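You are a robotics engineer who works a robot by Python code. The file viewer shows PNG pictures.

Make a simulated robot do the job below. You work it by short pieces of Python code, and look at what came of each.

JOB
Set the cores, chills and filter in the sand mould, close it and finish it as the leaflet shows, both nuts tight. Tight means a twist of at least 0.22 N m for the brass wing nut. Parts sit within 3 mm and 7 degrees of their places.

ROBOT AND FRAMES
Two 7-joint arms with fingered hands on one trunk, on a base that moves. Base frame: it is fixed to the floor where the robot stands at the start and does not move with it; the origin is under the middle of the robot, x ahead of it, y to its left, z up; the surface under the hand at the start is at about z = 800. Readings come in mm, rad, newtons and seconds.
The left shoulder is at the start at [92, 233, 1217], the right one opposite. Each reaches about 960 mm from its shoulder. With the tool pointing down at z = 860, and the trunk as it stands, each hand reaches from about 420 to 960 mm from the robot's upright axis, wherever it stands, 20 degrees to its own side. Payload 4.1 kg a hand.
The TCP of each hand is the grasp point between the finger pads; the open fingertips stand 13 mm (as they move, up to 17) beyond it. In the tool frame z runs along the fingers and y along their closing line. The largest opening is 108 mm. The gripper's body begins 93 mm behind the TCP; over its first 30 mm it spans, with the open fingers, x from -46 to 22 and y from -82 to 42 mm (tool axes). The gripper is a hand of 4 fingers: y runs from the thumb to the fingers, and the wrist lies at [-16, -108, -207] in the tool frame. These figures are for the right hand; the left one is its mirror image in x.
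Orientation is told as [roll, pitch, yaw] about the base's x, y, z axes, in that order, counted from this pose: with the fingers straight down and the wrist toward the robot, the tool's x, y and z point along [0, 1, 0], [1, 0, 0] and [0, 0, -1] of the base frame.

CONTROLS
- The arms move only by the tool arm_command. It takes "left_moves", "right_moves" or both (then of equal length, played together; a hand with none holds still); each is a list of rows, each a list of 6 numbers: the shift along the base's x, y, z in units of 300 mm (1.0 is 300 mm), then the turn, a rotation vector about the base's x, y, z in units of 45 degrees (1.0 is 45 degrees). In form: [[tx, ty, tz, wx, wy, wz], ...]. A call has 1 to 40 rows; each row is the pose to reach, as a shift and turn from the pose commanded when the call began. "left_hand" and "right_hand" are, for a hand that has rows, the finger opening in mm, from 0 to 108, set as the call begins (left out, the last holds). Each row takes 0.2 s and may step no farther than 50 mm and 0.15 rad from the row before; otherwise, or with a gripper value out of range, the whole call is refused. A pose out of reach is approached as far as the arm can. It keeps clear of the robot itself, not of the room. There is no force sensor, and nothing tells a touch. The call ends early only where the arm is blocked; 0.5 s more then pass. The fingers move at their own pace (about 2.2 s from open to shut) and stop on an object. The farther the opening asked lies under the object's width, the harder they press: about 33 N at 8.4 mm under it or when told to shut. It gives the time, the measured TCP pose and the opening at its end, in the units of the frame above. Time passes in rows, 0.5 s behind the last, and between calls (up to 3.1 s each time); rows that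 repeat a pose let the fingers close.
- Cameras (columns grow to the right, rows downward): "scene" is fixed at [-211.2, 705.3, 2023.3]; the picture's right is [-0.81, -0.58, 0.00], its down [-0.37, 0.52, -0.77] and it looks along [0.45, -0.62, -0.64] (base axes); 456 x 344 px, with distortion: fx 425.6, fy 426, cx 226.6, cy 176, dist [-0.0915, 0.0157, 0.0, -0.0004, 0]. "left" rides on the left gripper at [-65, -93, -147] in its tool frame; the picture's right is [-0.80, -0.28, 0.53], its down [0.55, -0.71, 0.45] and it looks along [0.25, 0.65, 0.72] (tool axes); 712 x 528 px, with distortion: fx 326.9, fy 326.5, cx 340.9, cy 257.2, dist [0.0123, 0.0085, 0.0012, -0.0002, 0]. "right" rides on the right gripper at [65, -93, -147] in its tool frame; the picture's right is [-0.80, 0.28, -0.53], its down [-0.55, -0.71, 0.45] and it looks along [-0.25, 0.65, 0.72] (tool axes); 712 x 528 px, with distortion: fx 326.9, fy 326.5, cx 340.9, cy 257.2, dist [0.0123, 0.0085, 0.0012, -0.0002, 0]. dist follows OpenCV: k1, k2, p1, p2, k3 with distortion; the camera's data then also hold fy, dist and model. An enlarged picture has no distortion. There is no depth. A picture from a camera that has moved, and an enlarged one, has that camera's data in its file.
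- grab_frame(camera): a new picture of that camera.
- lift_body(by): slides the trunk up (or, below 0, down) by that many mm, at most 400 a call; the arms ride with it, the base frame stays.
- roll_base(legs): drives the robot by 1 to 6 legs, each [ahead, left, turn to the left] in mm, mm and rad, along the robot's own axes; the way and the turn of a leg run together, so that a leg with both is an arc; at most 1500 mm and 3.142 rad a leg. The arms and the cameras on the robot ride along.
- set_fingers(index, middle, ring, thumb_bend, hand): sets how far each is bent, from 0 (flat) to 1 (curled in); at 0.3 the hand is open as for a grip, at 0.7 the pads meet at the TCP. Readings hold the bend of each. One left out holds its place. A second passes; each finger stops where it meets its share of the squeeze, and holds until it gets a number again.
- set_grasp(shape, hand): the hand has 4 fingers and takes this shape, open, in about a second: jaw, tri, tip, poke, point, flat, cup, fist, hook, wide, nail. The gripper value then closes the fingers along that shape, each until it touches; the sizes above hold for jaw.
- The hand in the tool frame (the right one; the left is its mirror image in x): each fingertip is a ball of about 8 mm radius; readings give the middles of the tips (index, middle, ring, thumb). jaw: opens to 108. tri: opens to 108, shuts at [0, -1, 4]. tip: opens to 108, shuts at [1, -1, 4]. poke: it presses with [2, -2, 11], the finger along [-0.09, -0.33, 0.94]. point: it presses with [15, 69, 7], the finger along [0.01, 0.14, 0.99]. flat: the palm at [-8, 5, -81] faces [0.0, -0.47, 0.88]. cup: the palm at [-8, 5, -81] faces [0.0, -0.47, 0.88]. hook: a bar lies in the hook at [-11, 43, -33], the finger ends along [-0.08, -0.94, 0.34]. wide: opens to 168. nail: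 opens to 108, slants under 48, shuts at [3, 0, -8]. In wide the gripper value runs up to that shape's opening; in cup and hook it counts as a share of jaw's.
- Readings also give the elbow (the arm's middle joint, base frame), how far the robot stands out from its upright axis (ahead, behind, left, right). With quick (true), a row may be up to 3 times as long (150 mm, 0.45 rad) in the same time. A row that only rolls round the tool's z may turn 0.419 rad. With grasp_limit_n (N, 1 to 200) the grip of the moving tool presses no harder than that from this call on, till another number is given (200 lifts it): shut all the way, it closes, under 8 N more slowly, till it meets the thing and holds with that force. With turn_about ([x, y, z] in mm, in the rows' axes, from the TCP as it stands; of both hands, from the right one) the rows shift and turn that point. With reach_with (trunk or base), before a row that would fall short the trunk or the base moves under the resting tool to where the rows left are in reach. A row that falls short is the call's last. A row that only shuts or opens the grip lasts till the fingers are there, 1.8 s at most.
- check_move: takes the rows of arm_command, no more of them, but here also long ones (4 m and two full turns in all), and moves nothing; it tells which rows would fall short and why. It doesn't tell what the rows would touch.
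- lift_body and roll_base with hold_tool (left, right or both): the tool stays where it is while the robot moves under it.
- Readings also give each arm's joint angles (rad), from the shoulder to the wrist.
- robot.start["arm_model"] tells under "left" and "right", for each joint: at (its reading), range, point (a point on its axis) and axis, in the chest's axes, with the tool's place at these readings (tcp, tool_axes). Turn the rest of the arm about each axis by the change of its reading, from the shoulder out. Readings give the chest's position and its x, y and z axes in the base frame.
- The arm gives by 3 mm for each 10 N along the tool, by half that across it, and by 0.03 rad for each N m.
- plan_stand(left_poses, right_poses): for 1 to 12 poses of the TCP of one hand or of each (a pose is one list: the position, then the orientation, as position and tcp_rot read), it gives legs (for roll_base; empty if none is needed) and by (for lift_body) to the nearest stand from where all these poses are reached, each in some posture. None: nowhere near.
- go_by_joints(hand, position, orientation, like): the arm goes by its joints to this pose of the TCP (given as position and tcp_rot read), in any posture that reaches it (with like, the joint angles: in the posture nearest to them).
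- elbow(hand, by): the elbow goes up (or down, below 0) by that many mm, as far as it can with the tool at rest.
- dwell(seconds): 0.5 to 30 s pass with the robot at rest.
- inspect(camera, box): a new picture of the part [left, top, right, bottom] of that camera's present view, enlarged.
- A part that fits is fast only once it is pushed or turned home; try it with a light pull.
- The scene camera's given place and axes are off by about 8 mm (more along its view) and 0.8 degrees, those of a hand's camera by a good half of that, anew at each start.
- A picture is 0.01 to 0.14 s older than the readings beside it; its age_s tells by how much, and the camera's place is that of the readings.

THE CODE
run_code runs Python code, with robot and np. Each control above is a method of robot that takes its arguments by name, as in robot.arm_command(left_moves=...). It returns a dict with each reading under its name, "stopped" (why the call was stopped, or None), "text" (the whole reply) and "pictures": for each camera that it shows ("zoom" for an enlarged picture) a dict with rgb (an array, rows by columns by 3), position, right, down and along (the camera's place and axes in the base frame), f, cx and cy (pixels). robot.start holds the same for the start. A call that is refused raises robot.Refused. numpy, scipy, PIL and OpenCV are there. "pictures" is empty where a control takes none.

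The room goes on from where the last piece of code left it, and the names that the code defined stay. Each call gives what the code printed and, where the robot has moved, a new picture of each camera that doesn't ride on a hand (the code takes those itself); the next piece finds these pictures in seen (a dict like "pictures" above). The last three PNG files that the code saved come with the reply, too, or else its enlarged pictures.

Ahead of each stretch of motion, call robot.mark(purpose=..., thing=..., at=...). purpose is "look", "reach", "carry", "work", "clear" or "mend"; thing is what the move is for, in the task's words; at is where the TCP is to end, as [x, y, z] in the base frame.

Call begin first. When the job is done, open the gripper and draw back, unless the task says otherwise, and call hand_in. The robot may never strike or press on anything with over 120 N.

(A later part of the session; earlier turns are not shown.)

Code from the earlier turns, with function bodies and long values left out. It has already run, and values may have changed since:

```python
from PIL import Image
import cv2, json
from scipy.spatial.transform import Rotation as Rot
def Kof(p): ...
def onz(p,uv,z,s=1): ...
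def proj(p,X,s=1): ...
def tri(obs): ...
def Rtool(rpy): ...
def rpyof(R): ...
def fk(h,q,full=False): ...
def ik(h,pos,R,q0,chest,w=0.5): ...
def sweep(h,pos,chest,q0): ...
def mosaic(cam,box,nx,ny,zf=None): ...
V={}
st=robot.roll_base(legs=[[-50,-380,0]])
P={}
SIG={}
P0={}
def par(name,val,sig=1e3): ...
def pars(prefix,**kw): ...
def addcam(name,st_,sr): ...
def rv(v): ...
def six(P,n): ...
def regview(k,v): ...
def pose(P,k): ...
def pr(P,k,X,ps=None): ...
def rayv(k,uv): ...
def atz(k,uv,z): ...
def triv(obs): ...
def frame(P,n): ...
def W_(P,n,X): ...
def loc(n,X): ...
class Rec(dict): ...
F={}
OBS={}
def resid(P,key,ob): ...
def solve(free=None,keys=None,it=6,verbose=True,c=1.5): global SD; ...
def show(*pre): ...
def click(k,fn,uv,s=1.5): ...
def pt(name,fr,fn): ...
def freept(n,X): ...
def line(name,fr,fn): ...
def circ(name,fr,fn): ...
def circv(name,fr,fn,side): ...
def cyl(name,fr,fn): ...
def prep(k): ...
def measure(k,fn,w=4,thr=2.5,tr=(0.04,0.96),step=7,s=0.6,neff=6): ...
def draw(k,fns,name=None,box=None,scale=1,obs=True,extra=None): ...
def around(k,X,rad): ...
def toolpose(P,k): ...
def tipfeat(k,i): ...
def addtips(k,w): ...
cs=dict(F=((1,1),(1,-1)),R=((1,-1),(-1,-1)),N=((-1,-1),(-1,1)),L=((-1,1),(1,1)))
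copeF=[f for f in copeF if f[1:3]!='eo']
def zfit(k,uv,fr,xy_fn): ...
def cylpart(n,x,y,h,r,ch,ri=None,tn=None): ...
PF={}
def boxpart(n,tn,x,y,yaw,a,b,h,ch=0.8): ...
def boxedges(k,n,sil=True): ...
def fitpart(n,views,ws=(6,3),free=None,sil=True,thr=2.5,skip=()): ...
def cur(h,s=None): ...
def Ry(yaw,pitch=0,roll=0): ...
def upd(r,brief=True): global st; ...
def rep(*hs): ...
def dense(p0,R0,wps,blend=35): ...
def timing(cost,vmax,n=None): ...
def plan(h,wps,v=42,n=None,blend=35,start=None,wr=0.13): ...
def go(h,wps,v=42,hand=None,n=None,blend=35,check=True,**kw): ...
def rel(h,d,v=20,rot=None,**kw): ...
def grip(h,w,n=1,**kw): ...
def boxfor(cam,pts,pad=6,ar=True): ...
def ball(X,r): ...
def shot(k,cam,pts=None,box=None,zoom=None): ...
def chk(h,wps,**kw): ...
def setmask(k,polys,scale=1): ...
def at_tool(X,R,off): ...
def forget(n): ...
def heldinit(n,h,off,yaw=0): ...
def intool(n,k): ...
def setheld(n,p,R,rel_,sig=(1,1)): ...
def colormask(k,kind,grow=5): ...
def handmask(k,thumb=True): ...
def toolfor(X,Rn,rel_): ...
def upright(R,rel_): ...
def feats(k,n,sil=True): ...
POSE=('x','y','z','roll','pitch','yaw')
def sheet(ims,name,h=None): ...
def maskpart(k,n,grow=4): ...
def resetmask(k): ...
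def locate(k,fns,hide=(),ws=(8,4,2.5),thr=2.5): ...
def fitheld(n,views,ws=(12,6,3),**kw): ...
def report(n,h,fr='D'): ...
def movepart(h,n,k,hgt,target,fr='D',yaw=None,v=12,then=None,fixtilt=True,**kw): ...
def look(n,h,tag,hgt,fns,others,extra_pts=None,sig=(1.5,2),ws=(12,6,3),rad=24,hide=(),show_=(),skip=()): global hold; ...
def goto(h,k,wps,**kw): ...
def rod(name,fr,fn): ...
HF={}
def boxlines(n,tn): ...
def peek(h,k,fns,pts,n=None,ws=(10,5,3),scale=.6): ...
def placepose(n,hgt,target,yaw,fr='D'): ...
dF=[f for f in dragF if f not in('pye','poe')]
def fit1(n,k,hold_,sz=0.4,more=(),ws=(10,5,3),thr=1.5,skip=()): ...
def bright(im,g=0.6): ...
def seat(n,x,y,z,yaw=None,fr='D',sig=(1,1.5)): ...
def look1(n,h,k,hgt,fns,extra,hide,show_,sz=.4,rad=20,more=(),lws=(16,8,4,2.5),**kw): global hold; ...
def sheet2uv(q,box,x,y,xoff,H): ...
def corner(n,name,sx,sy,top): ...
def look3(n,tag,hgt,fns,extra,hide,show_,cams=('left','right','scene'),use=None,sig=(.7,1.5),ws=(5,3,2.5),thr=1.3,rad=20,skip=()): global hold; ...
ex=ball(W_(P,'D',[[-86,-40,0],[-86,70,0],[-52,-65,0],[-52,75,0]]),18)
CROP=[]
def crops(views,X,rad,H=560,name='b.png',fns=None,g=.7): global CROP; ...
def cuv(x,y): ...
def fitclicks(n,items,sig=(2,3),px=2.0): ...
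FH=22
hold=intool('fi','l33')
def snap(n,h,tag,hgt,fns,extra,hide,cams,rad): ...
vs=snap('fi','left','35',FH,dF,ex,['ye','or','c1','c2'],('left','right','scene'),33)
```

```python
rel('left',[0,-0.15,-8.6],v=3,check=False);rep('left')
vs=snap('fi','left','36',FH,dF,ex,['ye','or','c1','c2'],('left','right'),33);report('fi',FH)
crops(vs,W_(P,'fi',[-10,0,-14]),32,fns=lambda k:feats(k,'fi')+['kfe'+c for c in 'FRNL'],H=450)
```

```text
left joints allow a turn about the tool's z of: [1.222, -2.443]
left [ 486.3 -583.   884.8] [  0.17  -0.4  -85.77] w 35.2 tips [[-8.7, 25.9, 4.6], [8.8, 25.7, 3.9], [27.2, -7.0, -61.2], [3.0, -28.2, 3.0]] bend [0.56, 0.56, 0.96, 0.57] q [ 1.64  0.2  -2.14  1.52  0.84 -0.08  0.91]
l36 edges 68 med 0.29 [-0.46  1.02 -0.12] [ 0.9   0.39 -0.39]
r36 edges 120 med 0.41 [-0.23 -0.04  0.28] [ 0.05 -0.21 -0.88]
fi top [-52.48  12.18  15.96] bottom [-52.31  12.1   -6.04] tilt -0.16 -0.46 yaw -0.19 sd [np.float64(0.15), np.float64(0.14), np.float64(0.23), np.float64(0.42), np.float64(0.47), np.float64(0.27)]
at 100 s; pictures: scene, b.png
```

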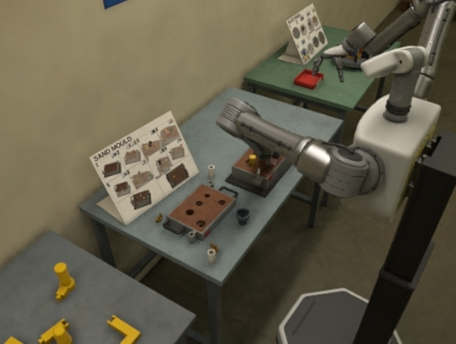

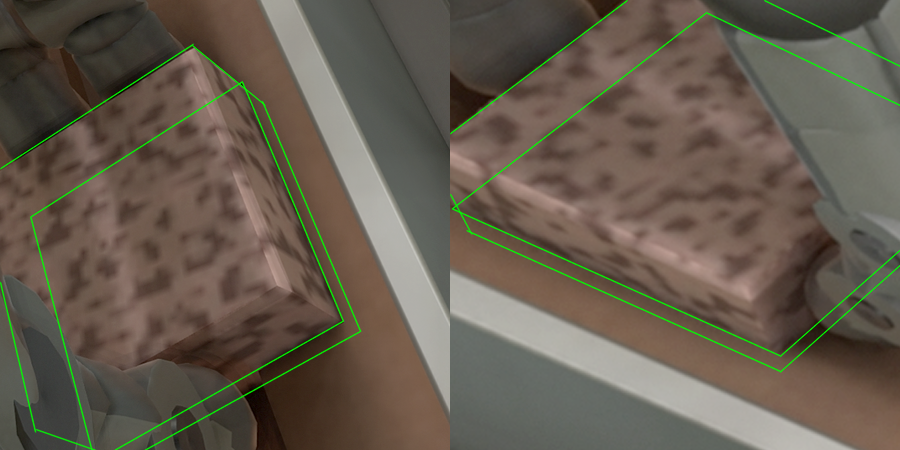

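```python
rel('left',[0,0,-1.2],v=3,check=False)
robot.mark(purpose='clear',thing='filter',at=[486,-583,950])
grip('left',48)
rel('left',[0,0,65],v=25,check=False);rep('left')
seat('fi',P['kf.x'],P['kf.y'],10,0)
for cam in ('left','right','scene'):
    k=cam[0]+'37';shot(k,cam,pts=np.vstack([ball(W_(P,'fi',[0,0,0]),45),ex]) if cam!='scene' else ball(W_(P,'fi',[0,0,0]),55),zoom=5)
    if cam!='scene': locate(k,dF,['fi','ye','or','c1','c2'],thr=1.8)
for cn,(a_,b_) in cs.items(): line('fiT'+cn,'fi',lambda P,a=a_,b=b_:[[a[0]*20,a[1]*20,0],[b[0]*20,b[1]*20,0]])
crops(['l37','r37','s37'],W_(P,'fi',[0,0,-5]),42,fns=['fiT'+c for c in 'FRNL'],H=500)
```

```text
left joints allow a turn about the tool's z of: [1.222, -2.443]
left joints allow a turn about the tool's z of: [1.222, -2.443]
left joints allow a turn about the tool's z of: [1.396, -2.967]
left [ 486.3 -582.1  947.4] [  0.11  -0.29 -85.71] w 48.4 tips [[-8.8, 31.0, 4.2], [9.5, 31.7, 4.0], [27.3, -7.0, -60.6], [2.9, -31.7, 2.6]] bend [0.52, 0.52, 0.95, 0.52] q [ 1.79  0.24 -2.14  1.63  0.9  -0.05  0.95]
l37 edges 83 med 0.35 [0.23 1.12 0.01] [ 0.19 -0.    0.61]
r37 edges 134 med 0.27 [-0.19 -0.09  0.38] [-0.2  -0.45 -0.44]
at 104 s; pictures: scene, b.png
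```

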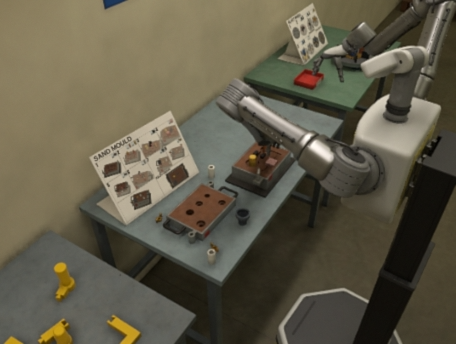

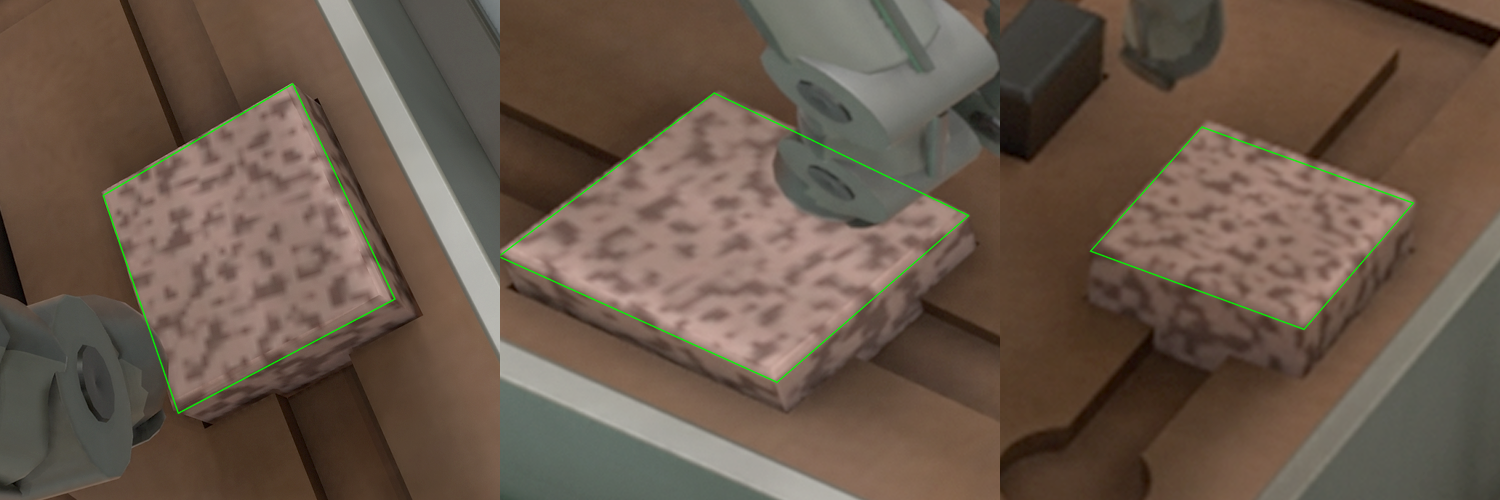

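```python
for n in ('fi','c1','c2','ye','or'): forget(n)
p,R=toolpose(P,'l13')
crops(['l13','r13'],p+R@np.array([0,0,-22]),52,H=700,g=.6)
print(V['l13']['state']['left_fingertips'])
```

```text
[[-9.9, 13.3, 4.8], [9.9, 13.1, 4.3], [26.0, -6.2, -60.6], [1.5, -18.7, 3.5]]
at 104 s; pictures: b.png
```

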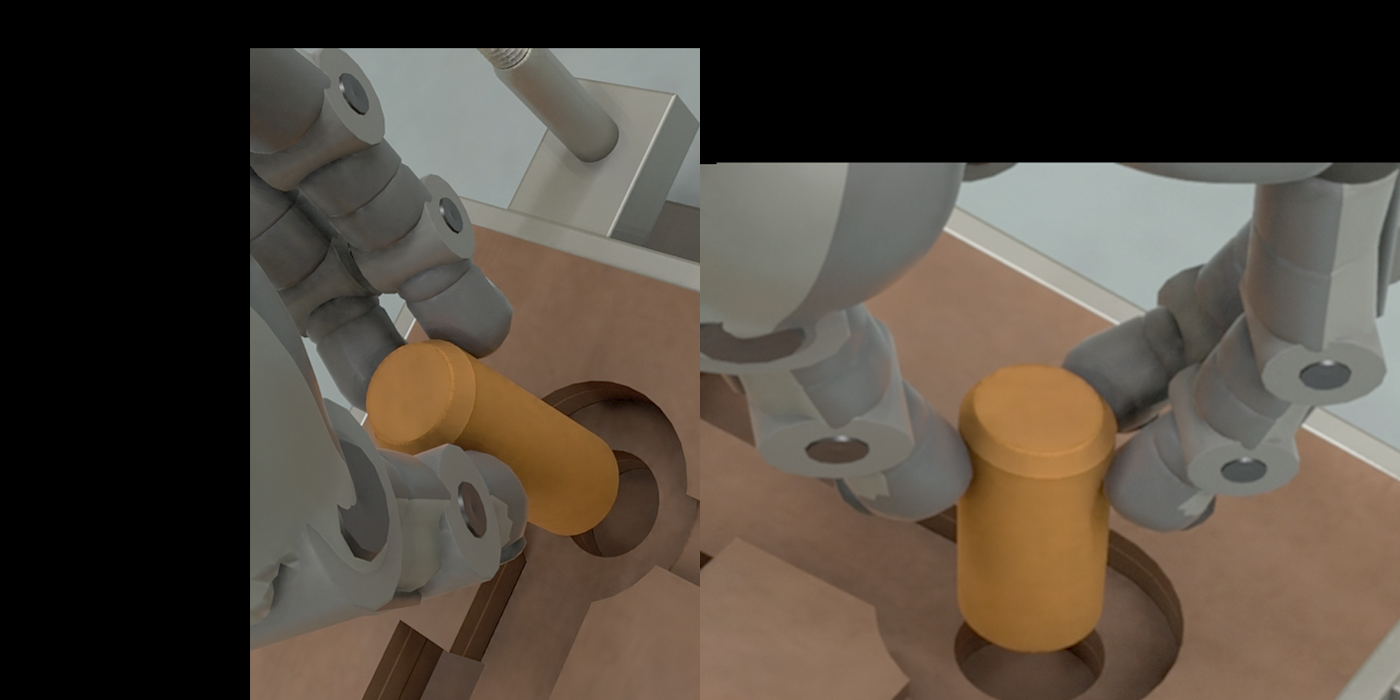

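```python
def t2(a,b):
    X,e=triv([cuv(*a)[:2],cuv(*b)[:2]]);return R.T@(X-p),e
for nm,a,b in [('iDIP',(450,215),(1243,469)),('iPIP',(354,94),(1325,375)),('tIP',(472,508),(836,450)),('tMP',(358,510),(755,343))]: print(nm,*t2(a,b))
def handposes(Co,CR,tilt=12,bz=-1.5):
    out={}
    for h,sg in (('left',1),('right',-1)):
        Rl=Ry(-90*sg,-tilt);bar=np.array([sg*32.5,sg*155,-11.5])
        pt_=bar-Rl@np.array([sg*8.0,0,bz]);out[h]=(Co+CR@pt_,CR@Rl)
    return out
Co,CR=frame(P,'C');Do,DR=frame(P,'D');chest=np.array(st['chest position'])
path=[(Co+[0,0,60],CR),(Co,CR),(Co+[0,0,160],CR),((Co+Do)/2+[0,0,145],CR),(Do+[0,0,125],DR),(Do+[0,0,40],DR)]
for h in ('left','right'):
  for seed in ([0.9,0.7,-1.1,1.5,1.3,-1.0,0.0],[0.6,0.4,-0.5,1.8,1.3,-1.2,-0.6],[1.2,1.0,-1.6,1.5,1.8,-0.7,-0.8]):
    q=np.array(seed);print(h)
    for o,Rr in path:
        pos,Rt=handposes(o,Rr)[h];q,e=ik(h,pos,Rt,q,chest);print('  ',pos.round(),round(e,1),q,(fk(h,q,True)[2][3]+chest).round())
```

```text
iDIP [-18.33  20.53 -10.55] [0.05, 0.05]
iPIP [-20.31  29.39 -36.25] [0.07, 0.07]
tIP [ -8.88 -29.79 -18.04] [0.01, 0.01]
tMP [ -9.64 -38.14 -47.59] [0.2, 0.2]
left
   [607. -67. 887.] 0.0 [ 0.73  0.82 -0.57  1.16  1.86 -1.36 -1.38] [ 281.   95. 1130.]
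   [607. -67. 827.] 0.0 [ 0.73  0.72 -0.59  0.98  1.83 -1.35 -1.53] [ 291.   67. 1111.]
   [607. -67. 987.] 0.0 [ 0.78  0.93 -0.53  1.34  1.92 -1.41 -1.2 ] [ 277.  124. 1171.]
   [ 583. -251.  988.] 0.0 [ 0.79  0.77 -0.65  1.67  1.69 -1.19 -0.79] [ 301.   75. 1135.]
   [ 554. -434.  984.] 0.0 [ 0.89  0.51 -0.85  1.74  1.35 -1.04 -0.41] [ 344.  -23. 1112.]
   [ 554. -434.  899.] 0.0 [ 0.81  0.46 -0.91  1.61  1.33 -0.95 -0.55] [ 324.  -35. 1078.]
left
   [607. -67. 887.] 0.0 [ 0.65  0.68 -0.27  1.17  1.61 -1.54 -1.35] [ 276.   64. 1089.]
   [607. -67. 827.] 0.0 [ 0.67  0.61 -0.3   0.98  1.58 -1.49 -1.5 ] [ 285.   41. 1079.]
   [607. -67. 987.] 0.0 [ 0.69  0.77 -0.23  1.35  1.69 -1.61 -1.15] [ 278.   90. 1120.]
   [ 583. -251.  988.] 0.0 [ 0.68  0.57 -0.36  1.67  1.48 -1.46 -0.79] [ 289.   25. 1072.]
   [ 554. -434.  984.] 0.0 [ 0.73  0.29 -0.55  1.72  1.17 -1.35 -0.51] [ 310.  -83. 1045.]
   [ 554. -434.  899.] 0.0 [ 0.65  0.26 -0.61  1.59  1.14 -1.23 -0.66] [ 285.  -88. 1020.]
left
   [607. -67. 887.] 0.0 [ 0.95  0.96 -1.1   1.12  2.3  -1.14 -1.54] [ 306.  111. 1205.]
   [607. -67. 827.] 0.0 [ 0.91  0.84 -1.09  0.92  2.28 -1.16 -1.66] [ 316.   80. 1169.]
   [607. -67. 987.] 0.0 [ 1.05  1.1  -1.09  1.3   2.32 -1.16 -1.38] [ 294.  139. 1261.]
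   [ 583. -251.  988.] 0.0 [ 1.16  0.98 -1.25  1.66  2.12 -0.79 -0.96] [ 333.   99. 1264.]
   [ 554. -434.  984.] 0.0 [ 1.26  0.7  -1.4   1.75  1.65 -0.55 -0.36] [ 389.    1. 1250.]
   [ 554. -434.  899.] 0.0 [ 1.15  0.61 -1.43  1.63  1.64 -0.5  -0.49] [ 382.  -15. 1197.]
right
   [ 553. -378.  887.] 0.0 [ 0.83  0.57 -0.96  1.59  1.57 -0.94 -0.78] [ 326. -762. 1104.]
   [ 553. -378.  827.] 0.0 [ 0.79  0.51 -0.98  1.45  1.57 -0.9  -0.91] [ 317. -744. 1080.]
   [ 553. -378.  987.] 0.0 [ 0.93  0.66 -0.9   1.74  1.6  -1.01 -0.6 ] [ 344. -782. 1149.]
   [ 529. -562.  988.] 0.0 [ 0.74  0.98 -0.7   1.82  1.86 -1.13 -0.9 ] [ 260. -895. 1170.]
   [ 510. -747.  984.] 0.0 [ 0.59  1.17 -0.52  1.58  2.11 -1.39 -1.31] [ 198. -947. 1198.]
   [ 510. -747.  899.] 0.0 [ 0.55  1.06 -0.58  1.46  2.03 -1.35 -1.44] [ 203. -928. 1157.]
right
   [ 553. -378.  887.] 0.0 [ 0.65  0.37 -0.61  1.57  1.32 -1.25 -0.82] [ 286. -712. 1033.]
   [ 553. -378.  827.] 0.0 [ 0.62  0.33 -0.63  1.44  1.31 -1.19 -0.96] [ 276. -699. 1020.]
   [ 553. -378.  987.] 0.0 [ 0.74  0.43 -0.55  1.73  1.37 -1.35 -0.63] [ 313. -726. 1066.]
   [ 529. -562.  988.] 0.0 [ 0.56  0.71 -0.31  1.82  1.61 -1.48 -0.84] [ 245. -839. 1074.]
   [ 510. -747.  984.] 0.0 [ 0.46  0.91 -0.11  1.6   1.82 -1.69 -1.19] [ 196. -904. 1109.]
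   [ 510. -747.  899.] 0.0 [ 0.42  0.83 -0.17  1.47  1.73 -1.63 -1.35] [ 192. -885. 1080.]
right
   [ 553. -378.  887.] 0.0 [ 1.13  0.69 -1.41  1.58  1.94 -0.59 -0.87] [ 373. -769. 1204.]
   [ 553. -378.  827.] 0.0 [ 1.04  0.6  -1.39  1.44  1.95 -0.6  -1.  ] [ 365. -751. 1162.]
   [ 553. -378.  987.] 0.0 [ 1.27  0.79 -1.38  1.74  1.96 -0.63 -0.71] [ 378. -790. 1268.]
   [ 529. -562.  988.] 0.0 [ 1.08  1.14 -1.22  1.8   2.19 -0.82 -1.08] [ 289. -904. 1276.]
   [ 510. -747.  984.] 0.0 [ 0.93  1.33 -1.1   1.55  2.42 -1.17 -1.52] [ 222. -952. 1287.]
   [ 510. -747.  899.] 0.0 [ 0.84  1.21 -1.12  1.42  2.38 -1.13 -1.63] [ 236. -937. 1239.]
at 104 s; pictures: none, as the robot has not moved
```

```python
HP=lambda o,Rr:handposes(o,Rr,tilt=0,bz=-3)
like={}
for h,seed,zz in (('left',[0.73,0.8,-0.6,1.2,1.86,-1.3,-1.3],120),('right',[0.8,0.55,-0.85,1.6,1.5,-1.0,-0.7],150)):
    pos,Rt=HP(Co+[0,0,zz],CR)[h];q,e=ik(h,pos,Rt,np.array(seed),chest);like[h]=(pos,Rt,q);print(h,pos,q,e)
    q0=np.array(st[h+'_joint angles'])
    for u in np.linspace(0,1,7):
        pp,Rr,J=fk(h,q0+(q-q0)*u,True);print('   ',(pp+chest).round(),np.degrees(rpyof(Rr)).round(),(J[3]+chest).round())
```

```text
left [607.05 -66.41 945.7 ] [ 0.8   0.92 -0.66  1.4   1.74 -1.36 -1.11] 0.0006203303895777016
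    [ 486. -578.  953.] [  1.  -1. -85.] [ 415. -213. 1376.]
    [ 553. -567.  974.] [  6.  -5. -81.] [ 424. -158. 1331.]
    [ 615. -506.  981.] [  9.  -4. -76.] [ 421. -101. 1287.]
    [ 655. -410.  973.] [  8.  -0. -73.] [ 404.  -43. 1246.]
    [ 666. -296.  958.] [  5.   3. -75.] [ 374.   13. 1211.]
    [ 647. -179.  946.] [  2.   4. -80.] [ 333.   67. 1184.]
    [607. -66. 946.] [ -0.  -0. -88.] [ 284.  116. 1169.]
right [ 552.55 -378.43  975.7 ] [ 0.97  0.58 -0.92  1.73  1.42 -1.19 -0.47] 0.0005359397829944714
    [ 408. -868. 1193.] [-0. -0.  0.] [  32. -846. 1609.]
    [ 456. -909. 1162.] [-2. -8.  2.] [  22. -934. 1520.]
    [ 503. -905. 1100.] [-2. -9.  7.] [  51. -985. 1412.]
    [ 551. -840. 1030.] [-2. -6. 17.] [ 114. -992. 1306.]
    [ 588. -715.  978.] [ 0. -2. 35.] [ 199. -952. 1220.]
    [ 593. -551.  960.] [ 1. -0. 60.] [ 287. -869. 1165.]
    [ 553. -378.  976.] [ 0. -0. 92.] [ 357. -752. 1146.]
at 104 s; pictures: none, as the robot has not moved
```

```python
pl,Rl=HP(Co,CR)['left'];pr_,Rr_=HP(Co,CR)['right']
robot.mark(purpose='reach',thing='cope',at=pl.tolist())
rel('left',[10,10,55],v=30,check=False)
pos,Rt=HP(Co+[0,0,150],CR)['left'];q,e=ik('left',pos,Rt,like['left'][2],chest)
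upd(robot.go_by_joints(hand='left',position=pos.tolist(),orientation=rpyof(Rt).tolist(),like=q.tolist()));rep('left');print(st['left_elbow'])
upd(robot.set_grasp(shape='jaw',hand='left'))
robot.mark(purpose='reach',thing='cope',at=pr_.tolist())
pos,Rt=HP(Co+[0,0,205],CR)['right'];q,e=ik('right',pos,Rt,like['right'][2],chest)
upd(robot.go_by_joints(hand='right',position=pos.tolist(),orientation=rpyof(Rt).tolist(),like=q.tolist()));rep('right');print(st['right_elbow'],st['chest position'])
a=robot.grab_frame(camera='left')['pictures']['left'];b=robot.grab_frame(camera='right')['pictures']['right']
Image.fromarray(np.hstack([a['rgb'],b['rgb']])).save('a.png')
```

```text
left joints allow a turn about the tool's z of: [1.571, -2.967]
left [607.  -67.2 975.6] [ -0.06   0.06 -87.95] w 48.4 tips [[-9.4, 31.2, 3.9], [9.5, 31.7, 4.0], [27.3, -7.0, -60.6], [2.9, -31.7, 2.6]] bend [0.52, 0.52, 0.95, 0.52] q [ 0.83  0.98 -0.67  1.47  1.79 -1.36 -1.05]
[285.1, 130.1, 1190.4]
right [ 551.7 -378.6 1031.5] [ 0.    0.17 91.67] w 107.8 tips [[9.1, 61.4, 3.8], [-9.9, 61.8, 3.7], [-27.4, 62.3, -0.1], [-7.0, -61.0, 1.9]] bend [0.3, 0.3, 0.3, 0.3] q [ 1.04  0.61 -0.87  1.8   1.47 -1.25 -0.39]
[363.7, -757.2, 1172.9] [-45.6, -376.3, 1298.3]
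at 115 s; pictures: scene, a.png
```

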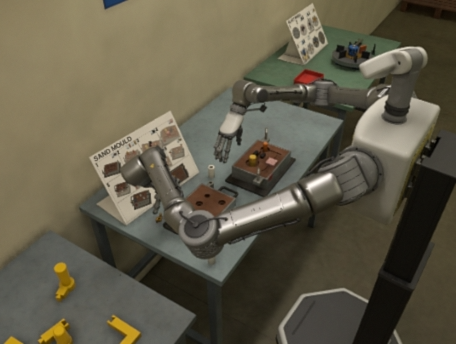

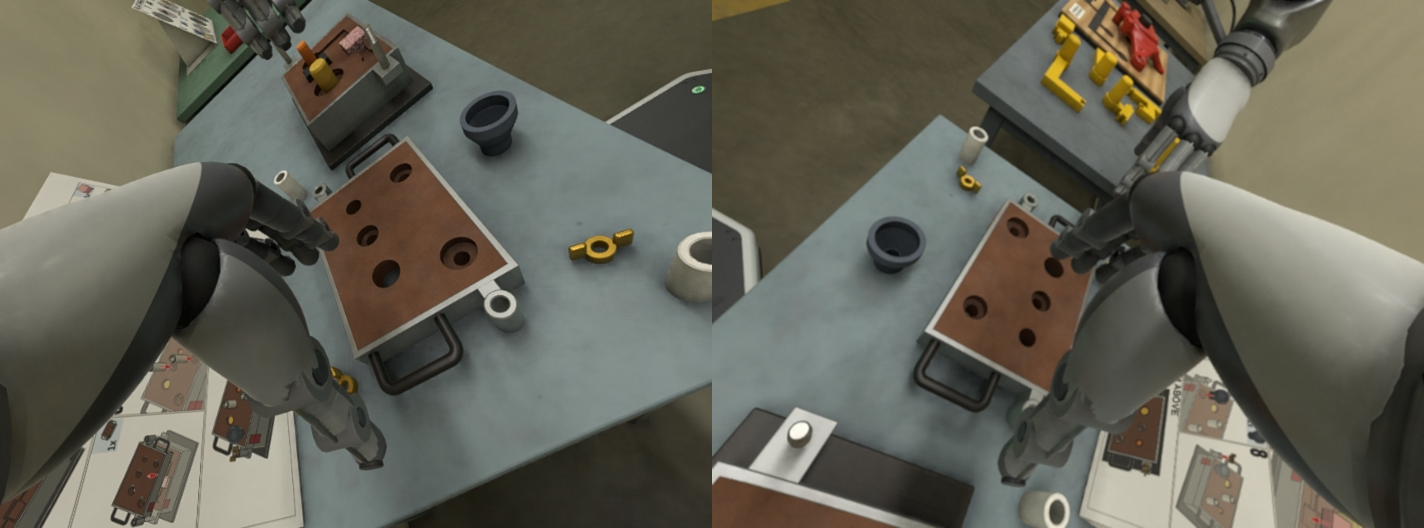

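```python
shot('l38','left',box=[265,0,712,420],zoom=3.2);shot('r38','right',box=[20,110,400,528],zoom=3.2)
for q in ('sl2.roll','sl2.pitch'): SIG[q]=0
line('CeoN2','C',lambda P:[[-86,-110,-.5],[-86,110,-.5]])
fl=['CesL','CesN','CesR']+[n+'e' for n in ('hy','h1','ho','h2','hc')]+HF['L']+['DesL','DesF','pinLA','pinLB']+PF['cup'][:3]
fr_=['CesL','CesN','CesR']+[n+'e' for n in ('h1','ho','h2','hc')]+HF['R']+['DesL','pinLA','pinLB','thrLA','thrLB']+PF['cup'][:3]
locate('l38',fl,ws=(12,6,3));locate('r38',fr_,ws=(14,7,3))
fitpart('sl2',['s1','l26','l38','r38'],ws=(10,5,3))
solve(it=3)
locate('l38',fl,ws=(3,));locate('r38',fr_,ws=(3,));fitpart('sl2',['s1','l26','l38','r38'],ws=(3,))
solve(it=3)
show('scene.','left.','right.','vl38.','vr38.','C.','D.','cup.','sl1.','sl2.','sl.','hd.','m.')
sheet([draw('l38',fl+feats('l38','sl2')),draw('r38',fr_+feats('r38','sl2'))],'a.png',800)
```

```text
l38 edges 662 med 0.54 [ 0.13  0.7  -0.21] [-0.73  0.01  0.83]
r38 edges 545 med 0.7 [-0.68  0.04 -1.24] [-2.14 -2.92  1.34]
n 13379 median |r| 0.334 90% 1.34
l38 edges 662 med 0.52 [ 0.24  0.3  -0.09] [-0.44  0.16  0.78]
r38 edges 544 med 0.39 [-0.34 -0.15 -0.69] [-2.6  -0.93  1.11]
n 13400 median |r| 0.331 90% 1.34
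scene. tx -0.74(0.83)  rx -2.60(0.49)  ty 2.23(0.91)  ry -4.55(0.46)  tz 18.33(0.77)  rz 3.01(0.38)
left. tx 2.34(0.19)  rx -7.29(0.39)  ty 0.70(0.18)  ry -11.55(0.43)  tz -0.88(0.29)  rz 0.64(0.39)
right. tx 3.79(0.22)  rx 6.41(0.55)  ty -2.73(0.21)  ry -0.09(0.47)  tz 1.30(0.36)  rz 8.85(0.43)
vl38. tx 0.39(0.26)  rx -1.07(0.52)  ty 0.38(0.21)  ry 0.38(0.64)  tz -0.39(0.20)  rz 0.56(0.35)
vr38. tx -0.09(0.27)  rx -2.13(0.68)  ty -0.33(0.31)  ry -0.21(0.69)  tz -0.69(0.26)  rz 1.73(0.46)
C. x 587.69(0.17)  y -222.55(0.15)  z 840.32(0.34)  yaw 1.96(0.03)
D. x 539.99(0.16)  y -590.28(0.12)  z 872.56(0.33)  yaw 3.79(0.02)
cup. x 429.10(0.17)  y -276.53(0.17)  z 854.18(0.34)  R 28.02(0.03)  r 21.90(0.04)  rb 16.98(0.05)  hb 13.23(0.12)  h 52.80(0.21)  roll 0.00(-1.00)  pitch 0.00(-1.00)
sl1. x 697.92(0.17)  y -428.46(0.13)  z 854.88(0.34)  roll 0.00(-1.00)  pitch 0.00(-1.00)
sl2. x 409.68(0.22)  y -52.43(0.22)  z 854.99(0.36)  roll 0.00(-1.00)  pitch 0.00(-1.00)
sl. r 13.95(0.02)  h 54.45(0.11)  ch 0.05(0.03)  ri 8.91(0.03)
hd. y 154.90(0.06)  z -11.63(0.05)  r 5.68(0.01)  a -69.88(0.05)  b 5.06(0.04)
m. W 85.64(0.12)  L 115.73(0.12)  w 80.29(0.03)  l 110.18(0.04)  pinx 54.98(0.05)  piny 137.76(0.05)  pinh 60.46(0.51)  ch 38.56(1.02)  pw 98.83(0.27)  pl 149.19(0.30)  pz -61.20(0.54)
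at 115 s; pictures: a.png
```

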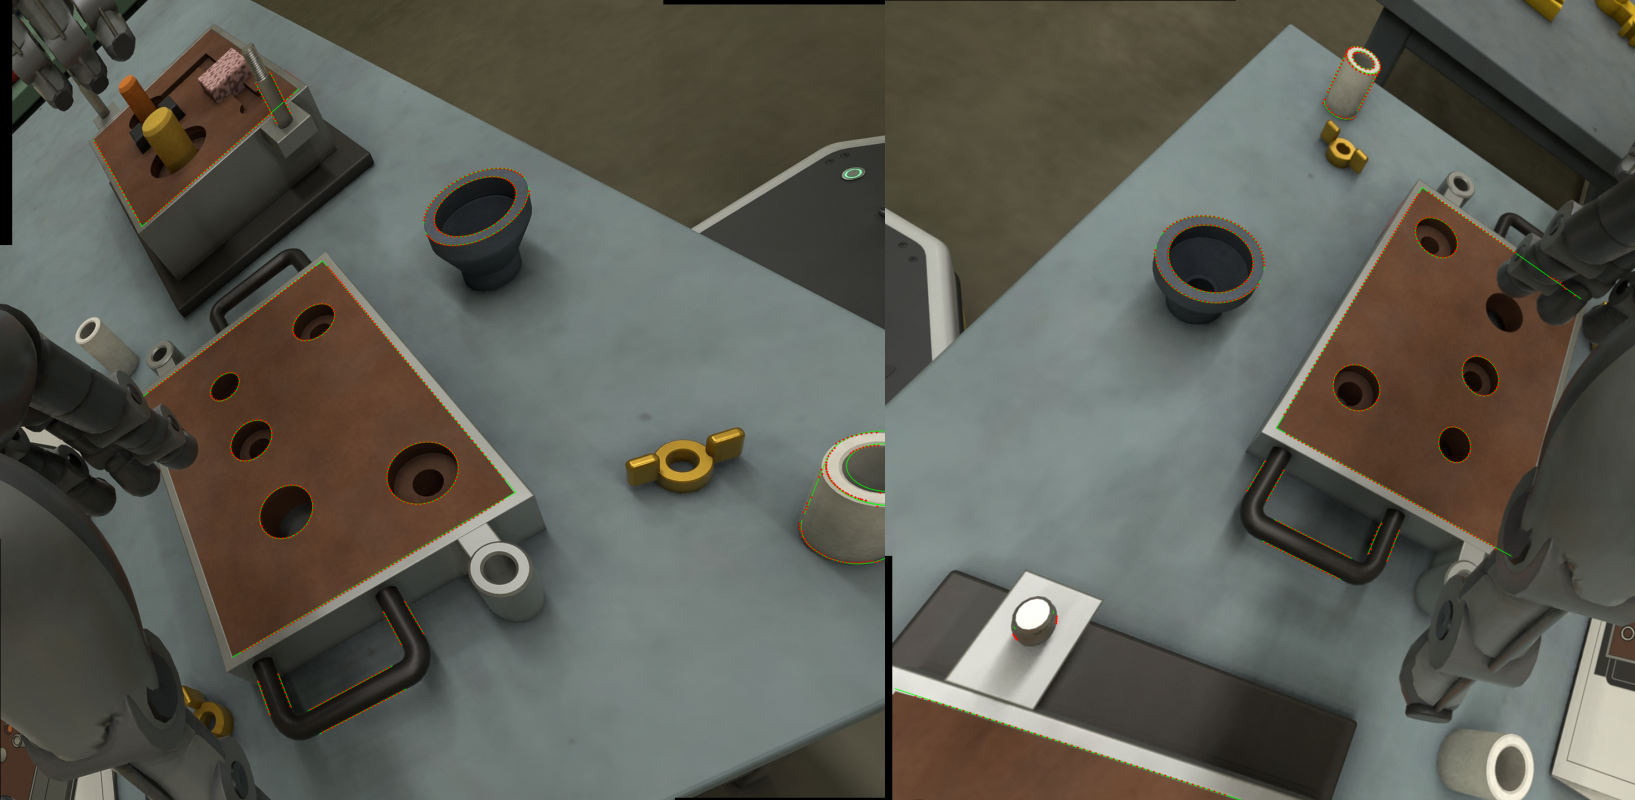

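```python
def go2(wl,wr,v=30,n=None,blend=30,hl=None,hr=None,check=True,**kw):
    n=max(n or 0,len(plan('left',wl,v,blend=blend)),len(plan('right',wr,v,blend=blend)))
    a=dict(left_moves=plan('left',wl,v,n,blend).tolist(),right_moves=plan('right',wr,v,n,blend).tolist())
    if check:
        t=robot.check_move(**a)['text']
        if 'short' in t: print(t);raise RuntimeError('falls short')
    if hl is not None:a['left_hand']=hl
    if hr is not None:a['right_hand']=hr
    return upd(robot.arm_command(**a,**kw))
def true2cmd(h,k,x,r):
    pt_,Rt=toolpose(P,k);p,R=cur(h);return (np.array(x,float)+p-pt_,r@Rt.T@R)
Co,CR=frame(P,'C');Do,DR=frame(P,'D');G=HP(Co+[0,0,26],CR)
robot.mark(purpose='reach',thing='cope',at=HP(Co,CR)['left'][0].tolist())
go2([true2cmd('left','l38',*G['left'])],[true2cmd('right','r38',*G['right'])],n=11,hl=24,hr=24,grasp_limit_n=200);rep('left','right')
def handviews(tag,pts_local,fr='C'):
    for h,sg in (('left',1),('right',-1)):
        k=h[0]+tag;shot(k,h,pts=ball(W_(P,fr,pts_local[h]),14),zoom=3.2)
ptsL={'left':[[50,155,-12],[0,155,-12],[-86,116,0],[-55,138,-30],[-52,60,0],[-52,-65,0]],'right':[[-15,-155,-12],[-70,-155,-12],[-86,-116,0],[-86,0,0],[-52,-50,0],[-52,75,0]]}
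cfl=['CesL','CesN','hce','h2e','bushiL']+HF['L'][:2]+HF['L'][4:];cfr=['CesR','CesN','h2e','hce']+HF['R'][:4]
handviews('39',ptsL);locate('l39',cfl,ws=(10,5,3));locate('r39',cfr,ws=(10,5,3))
def barintool(tag):
    out={}
    for h,sg in (('left',1),('right',-1)):
        p,R=toolpose(P,h[0]+tag);out[h]=R.T@(W_(P,'C',[sg*32.5,sg*155,-11.6])-p);print(h,'bar in tool',out[h],'rot',np.degrees(Rot.from_matrix(R@HP(*frame(P,'C'))[h][1].T).as_rotvec()))
    return out
bt=barintool('39')
sheet([draw('l39',cfl),draw('r39',cfr)],'a.png',600)
```

```text
left joints allow a turn about the tool's z of: [1.92, -4.538]|right joints allow a turn about the tool's z of: [2.618, -2.443]
left [606.6 -67.5 853.1] [ -0.17  -0.11 -88.29] w 24.4 tips [[-9.1, 19.9, 4.6], [10.0, 19.1, 4.3], [27.9, 20.0, 1.8], [1.3, -20.3, 3.2]] bend [0.61, 0.61, 0.61, 0.61] q [ 0.74  0.83 -0.71  1.27  1.7  -1.27 -1.25]
right [ 552.3 -377.5  851.1] [ 0.11  0.17 92.25] w 22.7 tips [[8.5, 19.5, 5.0], [-9.4, 19.2, 3.7], [-27.2, 20.8, 0.0], [-1.8, -20.9, 3.1]] bend [0.61, 0.61, 0.61, 0.61] q [ 0.85  0.49 -1.    1.55  1.34 -1.07 -0.64]
l39 edges 266 med 0.61 [ 0.38  0.06 -0.92] [ 1.71 -1.01  0.43]
r39 edges 220 med 0.46 [ 0.09 -0.89 -0.91] [-2.58 -0.01  1.17]
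left bar in tool [ 8.6  -0.63 24.43] rot [ 0.01  0.23 -0.26]
right bar in tool [-7.53 -0.76 22.27] rot [-0.22 -0.05  0.24]
at 118 s; pictures: scene, a.png
```

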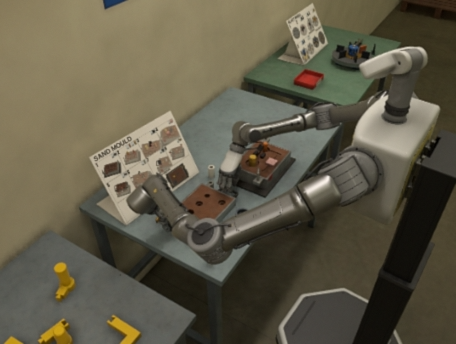

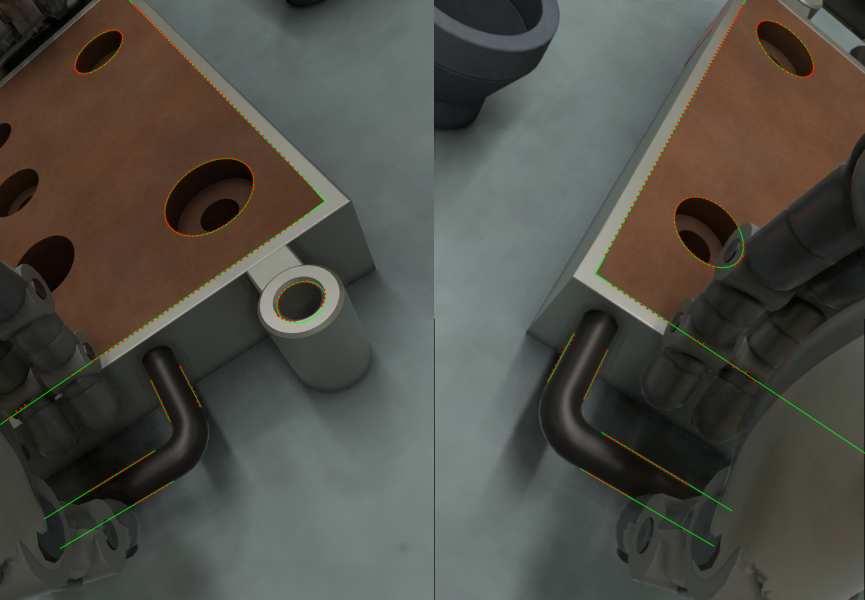

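```python
w={}
for h,sg in (('left',1),('right',-1)):
    p,R=cur(h);d=R@(bt[h]-np.array([sg*8.3,0,-4]));w[h]=[(p+d,R)]
go2(w['left'],w['right'],v=12,check=False);rep('left','right')
handviews('40',ptsL);locate('l40',cfl,ws=(10,5,3));locate('r40',cfr,ws=(10,5,3));bt=barintool('40')
sheet([draw('l40',cfl),draw('r40',cfr)],'a.png',600)
```

```text
left joints allow a turn about the tool's z of: [0.873, -4.189]|right joints allow a turn about the tool's z of: [2.443, -2.443]
left [605.9 -64.1 830.7] [  0.23  -0.92 -88.41] w 24.5 tips [[-9.1, 19.9, 4.6], [9.6, 13.9, 2.3], [28.2, 20.4, 0.4], [1.3, -20.3, 3.2]] bend [0.61, 0.66, 0.62, 0.61] q [ 0.73  0.79 -0.71  1.18  1.7  -1.26 -1.32]
right [ 552.1 -381.3  831.8] [-0.34 -0.74 91.96] w 22.2 tips [[8.5, 19.5, 5.0], [-9.9, 15.5, 3.1], [-27.2, 20.8, 0.0], [-1.8, -20.9, 3.1]] bend [0.61, 0.65, 0.61, 0.61] q [ 0.82  0.47 -1.    1.51  1.34 -1.03 -0.7 ]
l40 edges 258 med 0.38 [-0.38 -1.78 -0.08] [1.07 0.74 1.17]
r40 edges 210 med 0.57 [ 0.24 -0.53 -0.44] [-1.53 -0.34  4.08]
left bar in tool [8.39 1.43 2.77] rot [-0.88 -0.34 -0.23]
right bar in tool [-8.34  1.36  2.09] rot [ 0.7  -0.45  0.18]
at 119 s; pictures: scene, a.png
```

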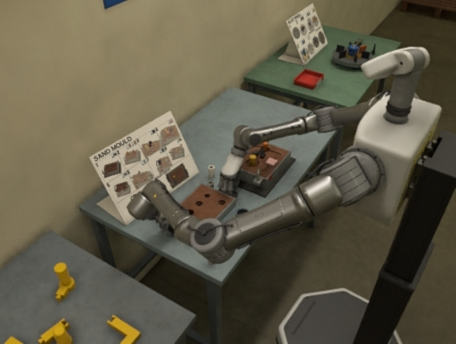

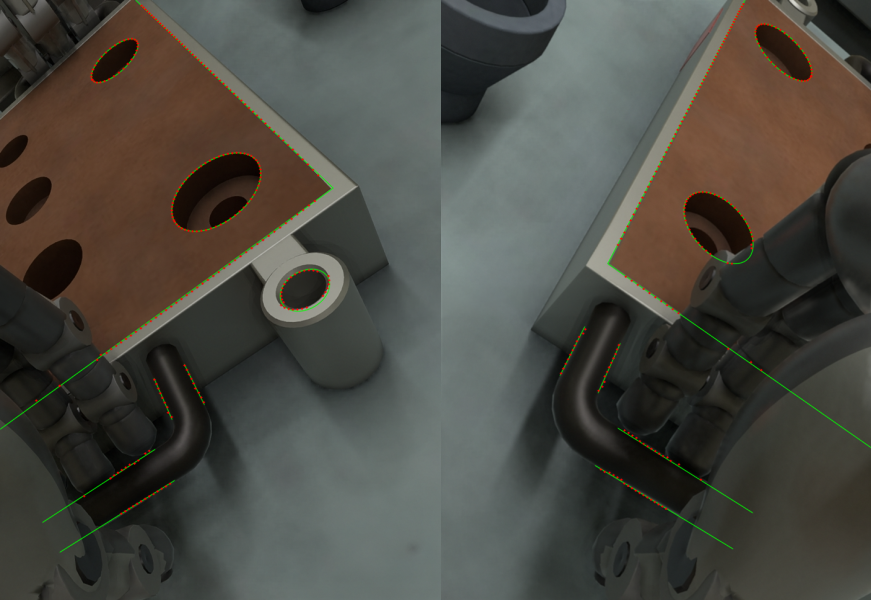

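```python
TILT=16;BZ=-3.5
def HP(o,Rr,tilt=None,bz=None):
    out={}
    for h,sg in (('left',1),('right',-1)):
        Rl=Ry(-90*sg,-(TILT if tilt is None else tilt));bar=np.array([sg*32.5,sg*155,-11.6])
        out[h]=(o+Rr@(bar-Rl@np.array([sg*8.3,0,BZ if bz is None else bz])),Rr@Rl)
    return out
A=HP(Co,CR,0,-4);B=HP(Co,CR);M=HP(Co+[0,0,4],CR,5,-4)
a={h+'_moves':plan(h,[M[h],B[h]],v=10,n=7,blend=3,start=A[h],wr=0.06).tolist() for h in A}
print([len(v) for v in a.values()],robot.check_move(**a)['text'].split('\n')[0])
robot.mark(purpose='mend',thing='cope',at=B['left'][0].tolist())
upd(robot.arm_command(**a,left_hand=17,right_hand=17));rep('left','right')
handviews('41',ptsL);locate('l41',cfl,ws=(10,5,3));locate('r41',cfr,ws=(10,5,3));bt=barintool('41')
sheet([draw('l41',cfl),draw('r41',cfr)],'a.png',600)
```

```text
[8, 8] every row is in reach
left joints allow a turn about the tool's z of: [0.349, -0.873]|right joints allow a turn about the tool's z of: [2.094, -2.443]
left [607.6 -66.9 822.6] [ -0.11 -15.99 -88.46] w 17.1 tips [[-9.2, 13.6, 4.0], [9.8, 15.4, 4.5], [27.7, 14.4, -0.6], [0.2, -14.2, 1.4]] bend [0.66, 0.65, 0.65, 0.64] q [ 0.73  0.72 -0.56  0.93  1.9  -1.38 -1.59]
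right [ 550.  -378.7  825.3] [  0.29 -15.99  92.19] w 16.4 tips [[9.0, 16.7, 3.2], [-8.8, 16.2, 4.0], [-26.8, 17.9, 0.2], [-0.5, -16.9, 2.8]] bend [0.64, 0.64, 0.63, 0.65] q [ 0.72  0.48 -0.86  1.45  1.58 -0.97 -1.  ]
l41 edges 188 med 1.23 [0.32 0.07 0.45] [ 2.21 -1.01 -4.45]
r41 edges 194 med 0.65 [ 0.6   1.17 -0.03] [-0.36 -0.57 -0.03]
left bar in tool [ 5.77  1.23 -3.11] rot [ 0.21 -0.12 -0.6 ]
right bar in tool [-9.12  0.31 -4.06] rot [0.01 0.18 0.32]
at 121 s; pictures: scene, a.png
```

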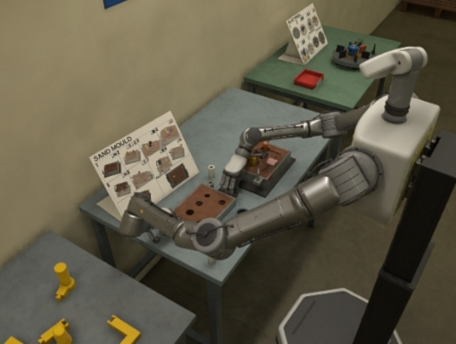

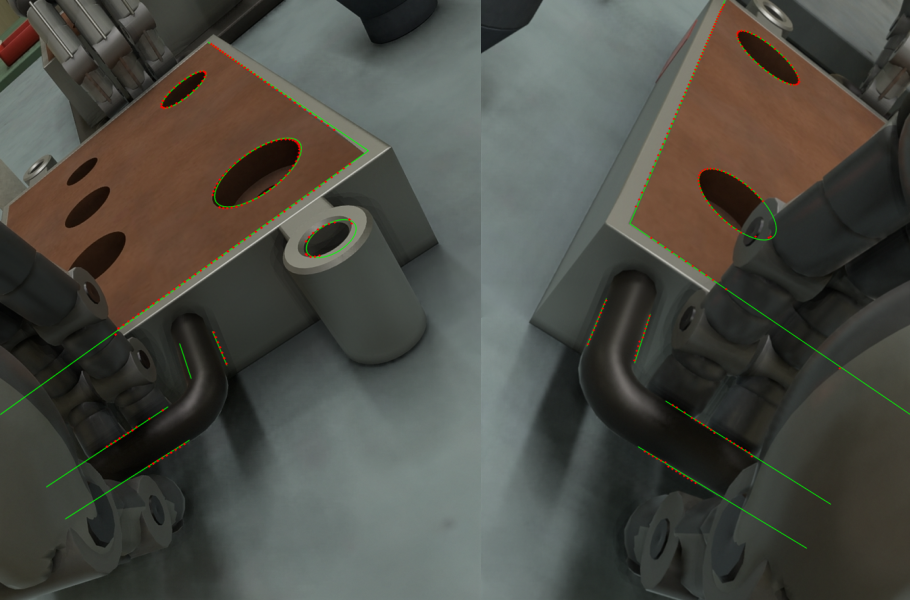

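```python
def dropC(keep=()):
    for key in list(OBS):
        r=Rec(P);resid(r,key,OBS[key])
        if 'C.x' in r.used and key[0] not in keep: OBS.pop(key)
for q in list(P):
    if q.split('.')[0] in ('m','hy','h1','h2','ho','hc','hd','bush','cb','py','po','pin','k1','k2','kf','left','right','scene','D','sl','cup') and q in SD and SIG[q]>0:
        P0[q]=P[q];SIG[q]=max(SD[q],1e-3)
dropC()
def setC(o,Rr,sig=(2,1)):
    zc=Rr[:,2];ax=np.cross([0,0,1],zc);tv=ax/max(np.linalg.norm(ax),1e-9)*np.arcsin(np.linalg.norm(ax));M=rv(tv).T@Rr
    for a,x in zip(POSE,list(o)+[np.degrees(tv[0]),np.degrees(tv[1]),np.degrees(np.arctan2(M[1,0],M[0,0]))]): P['C.'+a]=P0['C.'+a]=x;SIG['C.'+a]=sig[0] if a in 'xyz' else sig[1]
def fitC(fd,ws=(12,6,3),thr=2.5,static={}):
    dropC()
    for k in fd:
        resetmask(k)
    for w in ws:
        keys=[(k,fn) for k in fd for fn in fd[k]+static.get(k,[]) if measure(k,fn,w=w*(.5 if k[0]=='s' else 1),thr=thr,s=.4 if k[0]=='s' else .7)]
        solve(free=lambda q:q.startswith('C.') or any(q.startswith('v'+k+'.') for k in fd),keys=keys,it=3,verbose=False)
    for k in fd: 
        r=[resid(P,q,OBS[q]) for q in keys if q[0]==k]
        print(k,'med',round(float(np.median(np.abs(np.concatenate(r)))),2) if r else None,*([six(P,'v'+k)[0],six(P,'v'+k)[1]*1e3] if k[0]!='s' else []))
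    show('C.')
shot('s41','scene',pts=ball(W_(P,'C',[[86,116,0],[-86,116,0],[86,-116,0],[-86,-116,0]]),20))
for k in ('l41','r41'):
    for q in P:
        if q.startswith('v'+k+'.'):P[q]=0
setC(Co,CR,(2,1));SIG['C.z']=.3;SIG['C.roll']=SIG['C.pitch']=.05
fitC({'l41':cfl+['h1e','hoe','hye'],'r41':cfr,'s41':['CesR','CesN','CesF','h1e','hoe','h2e','hye']});bt=barintool('41')
sheet([draw('l41',cfl),draw('s41',copeF)],'a.png',600)
```

```text
l41 med 0.5 [-0.71 -1.02 -0.34] [ 1.74  0.62 -2.35]
r41 med 0.53 [ 0.38  1.1  -0.15] [-0.12 -0.45 -0.08]
s41 med 0.52
C. x 587.48(0.14)  y -222.52(0.16)  z 840.25(0.19)  yaw 1.95(0.04)  roll 0.03(0.03)  pitch -0.02(0.04)
left bar in tool [ 6.54  0.51 -4.22] rot [ 0.15 -0.01 -0.47]
right bar in tool [-9.13  0.36 -3.99] rot [-0.    0.2   0.33]
at 121 s; pictures: a.png
```

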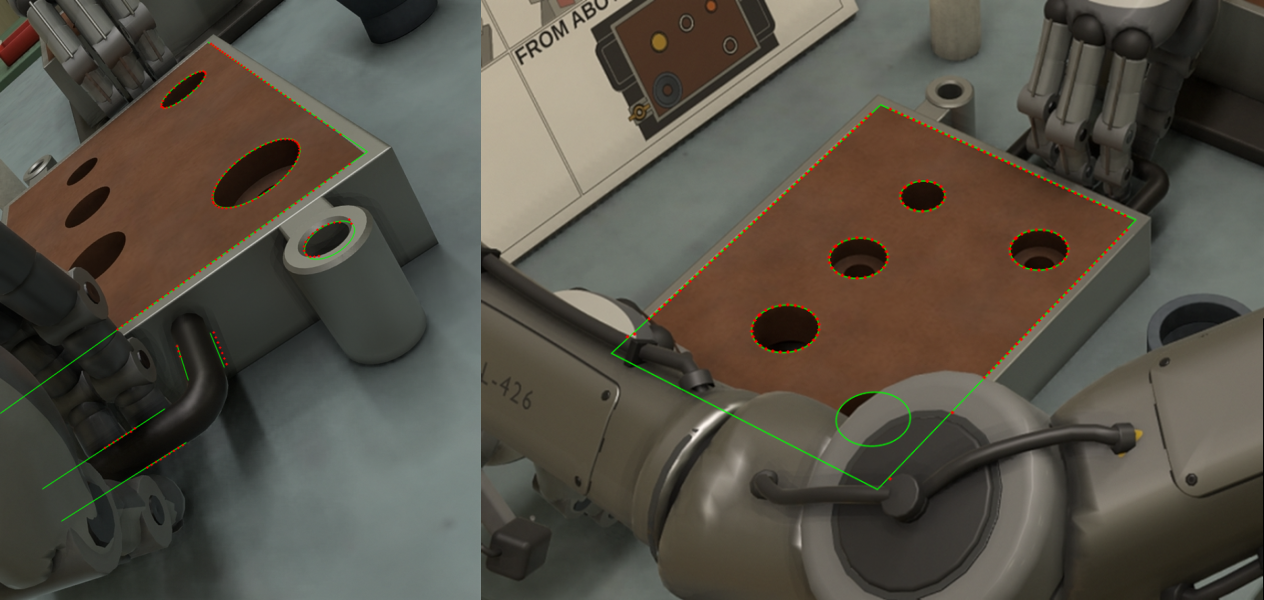

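```python
robot.mark(purpose='carry',thing='cope',at=HP(Do+[0,0,40],DR)['left'][0].tolist())
upd(robot.arm_command(left_moves=[[0]*6],right_moves=[[0]*6],left_hand=0,right_hand=0,grasp_limit_n=200));rep('left','right')
def both(d,v=15,n=None,**kw):
    w={h:[(cur(h)[0]+np.array(d,float),cur(h)[1])] for h in ('left','right')};return go2(w['left'],w['right'],v=v,n=n,**kw)
both([0,0,25],v=8);rep('left','right')
dz=np.mean([st[h+'_position'][2] for h in('left','right')])-np.mean([V[k]['state'][h+'_position'][2] for k,h in(('l41','left'),('r41','right'))])
setC(Co+[0,0,dz-2],CR,(3,2))
handviews('42',ptsL);shot('s42','scene',pts=ball(W_(P,'C',[[86,116,0],[-86,116,0],[86,-116,0],[-86,-116,-40]]),20))
sheet([draw('l42',cfl),draw('r42',cfr),draw('s42',copeF)],'a.png',600)
```

```text
left joints allow a turn about the tool's z of: [0.349, -0.873]|right joints allow a turn about the tool's z of: [2.094, -2.443]
left [608.5 -66.9 819.6] [ -0.17 -15.87 -88.46] w 0.0 tips [[-7.6, 6.9, 3.7], [10.8, 6.3, 3.1], [27.4, 11.7, -1.2], [-2.1, -5.2, 1.7]] bend [0.7, 0.71, 0.68, 0.7] q [ 0.72  0.72 -0.56  0.93  1.9  -1.38 -1.59]
right [ 552.2 -378.3  822.2] [  0.34 -15.81  92.3 ] w 4.8 tips [[9.0, 8.4, 2.9], [-10.8, 7.9, 3.6], [-28.3, 9.5, 0.8], [1.0, -7.2, 1.8]] bend [0.7, 0.7, 0.69, 0.69] q [ 0.72  0.48 -0.86  1.44  1.58 -0.97 -1.  ]
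left joints allow a turn about the tool's z of: [0.524, -3.316]|right joints allow a turn about the tool's z of: [2.269, -2.443]
left [607.1 -66.6 848.2] [ -0.17 -15.87 -88.52] w 0.0 tips [[-7.6, 6.9, 3.7], [11.5, 5.6, 3.8], [26.9, 10.0, -0.8], [-1.3, -6.1, 2.3]] bend [0.7, 0.71, 0.68, 0.7] q [ 0.71  0.78 -0.56  1.05  1.92 -1.37 -1.51]
right [ 552.2 -377.6  851.8] [  0.4  -15.93  92.3 ] w 4.6 tips [[9.0, 8.4, 2.9], [-10.2, 8.0, 2.8], [-26.7, 10.2, -0.3], [1.0, -7.2, 1.8]] bend [0.7, 0.7, 0.69, 0.68] q [ 0.73  0.51 -0.85  1.52  1.57 -0.98 -0.92]
at 125 s; pictures: scene, a.png
```

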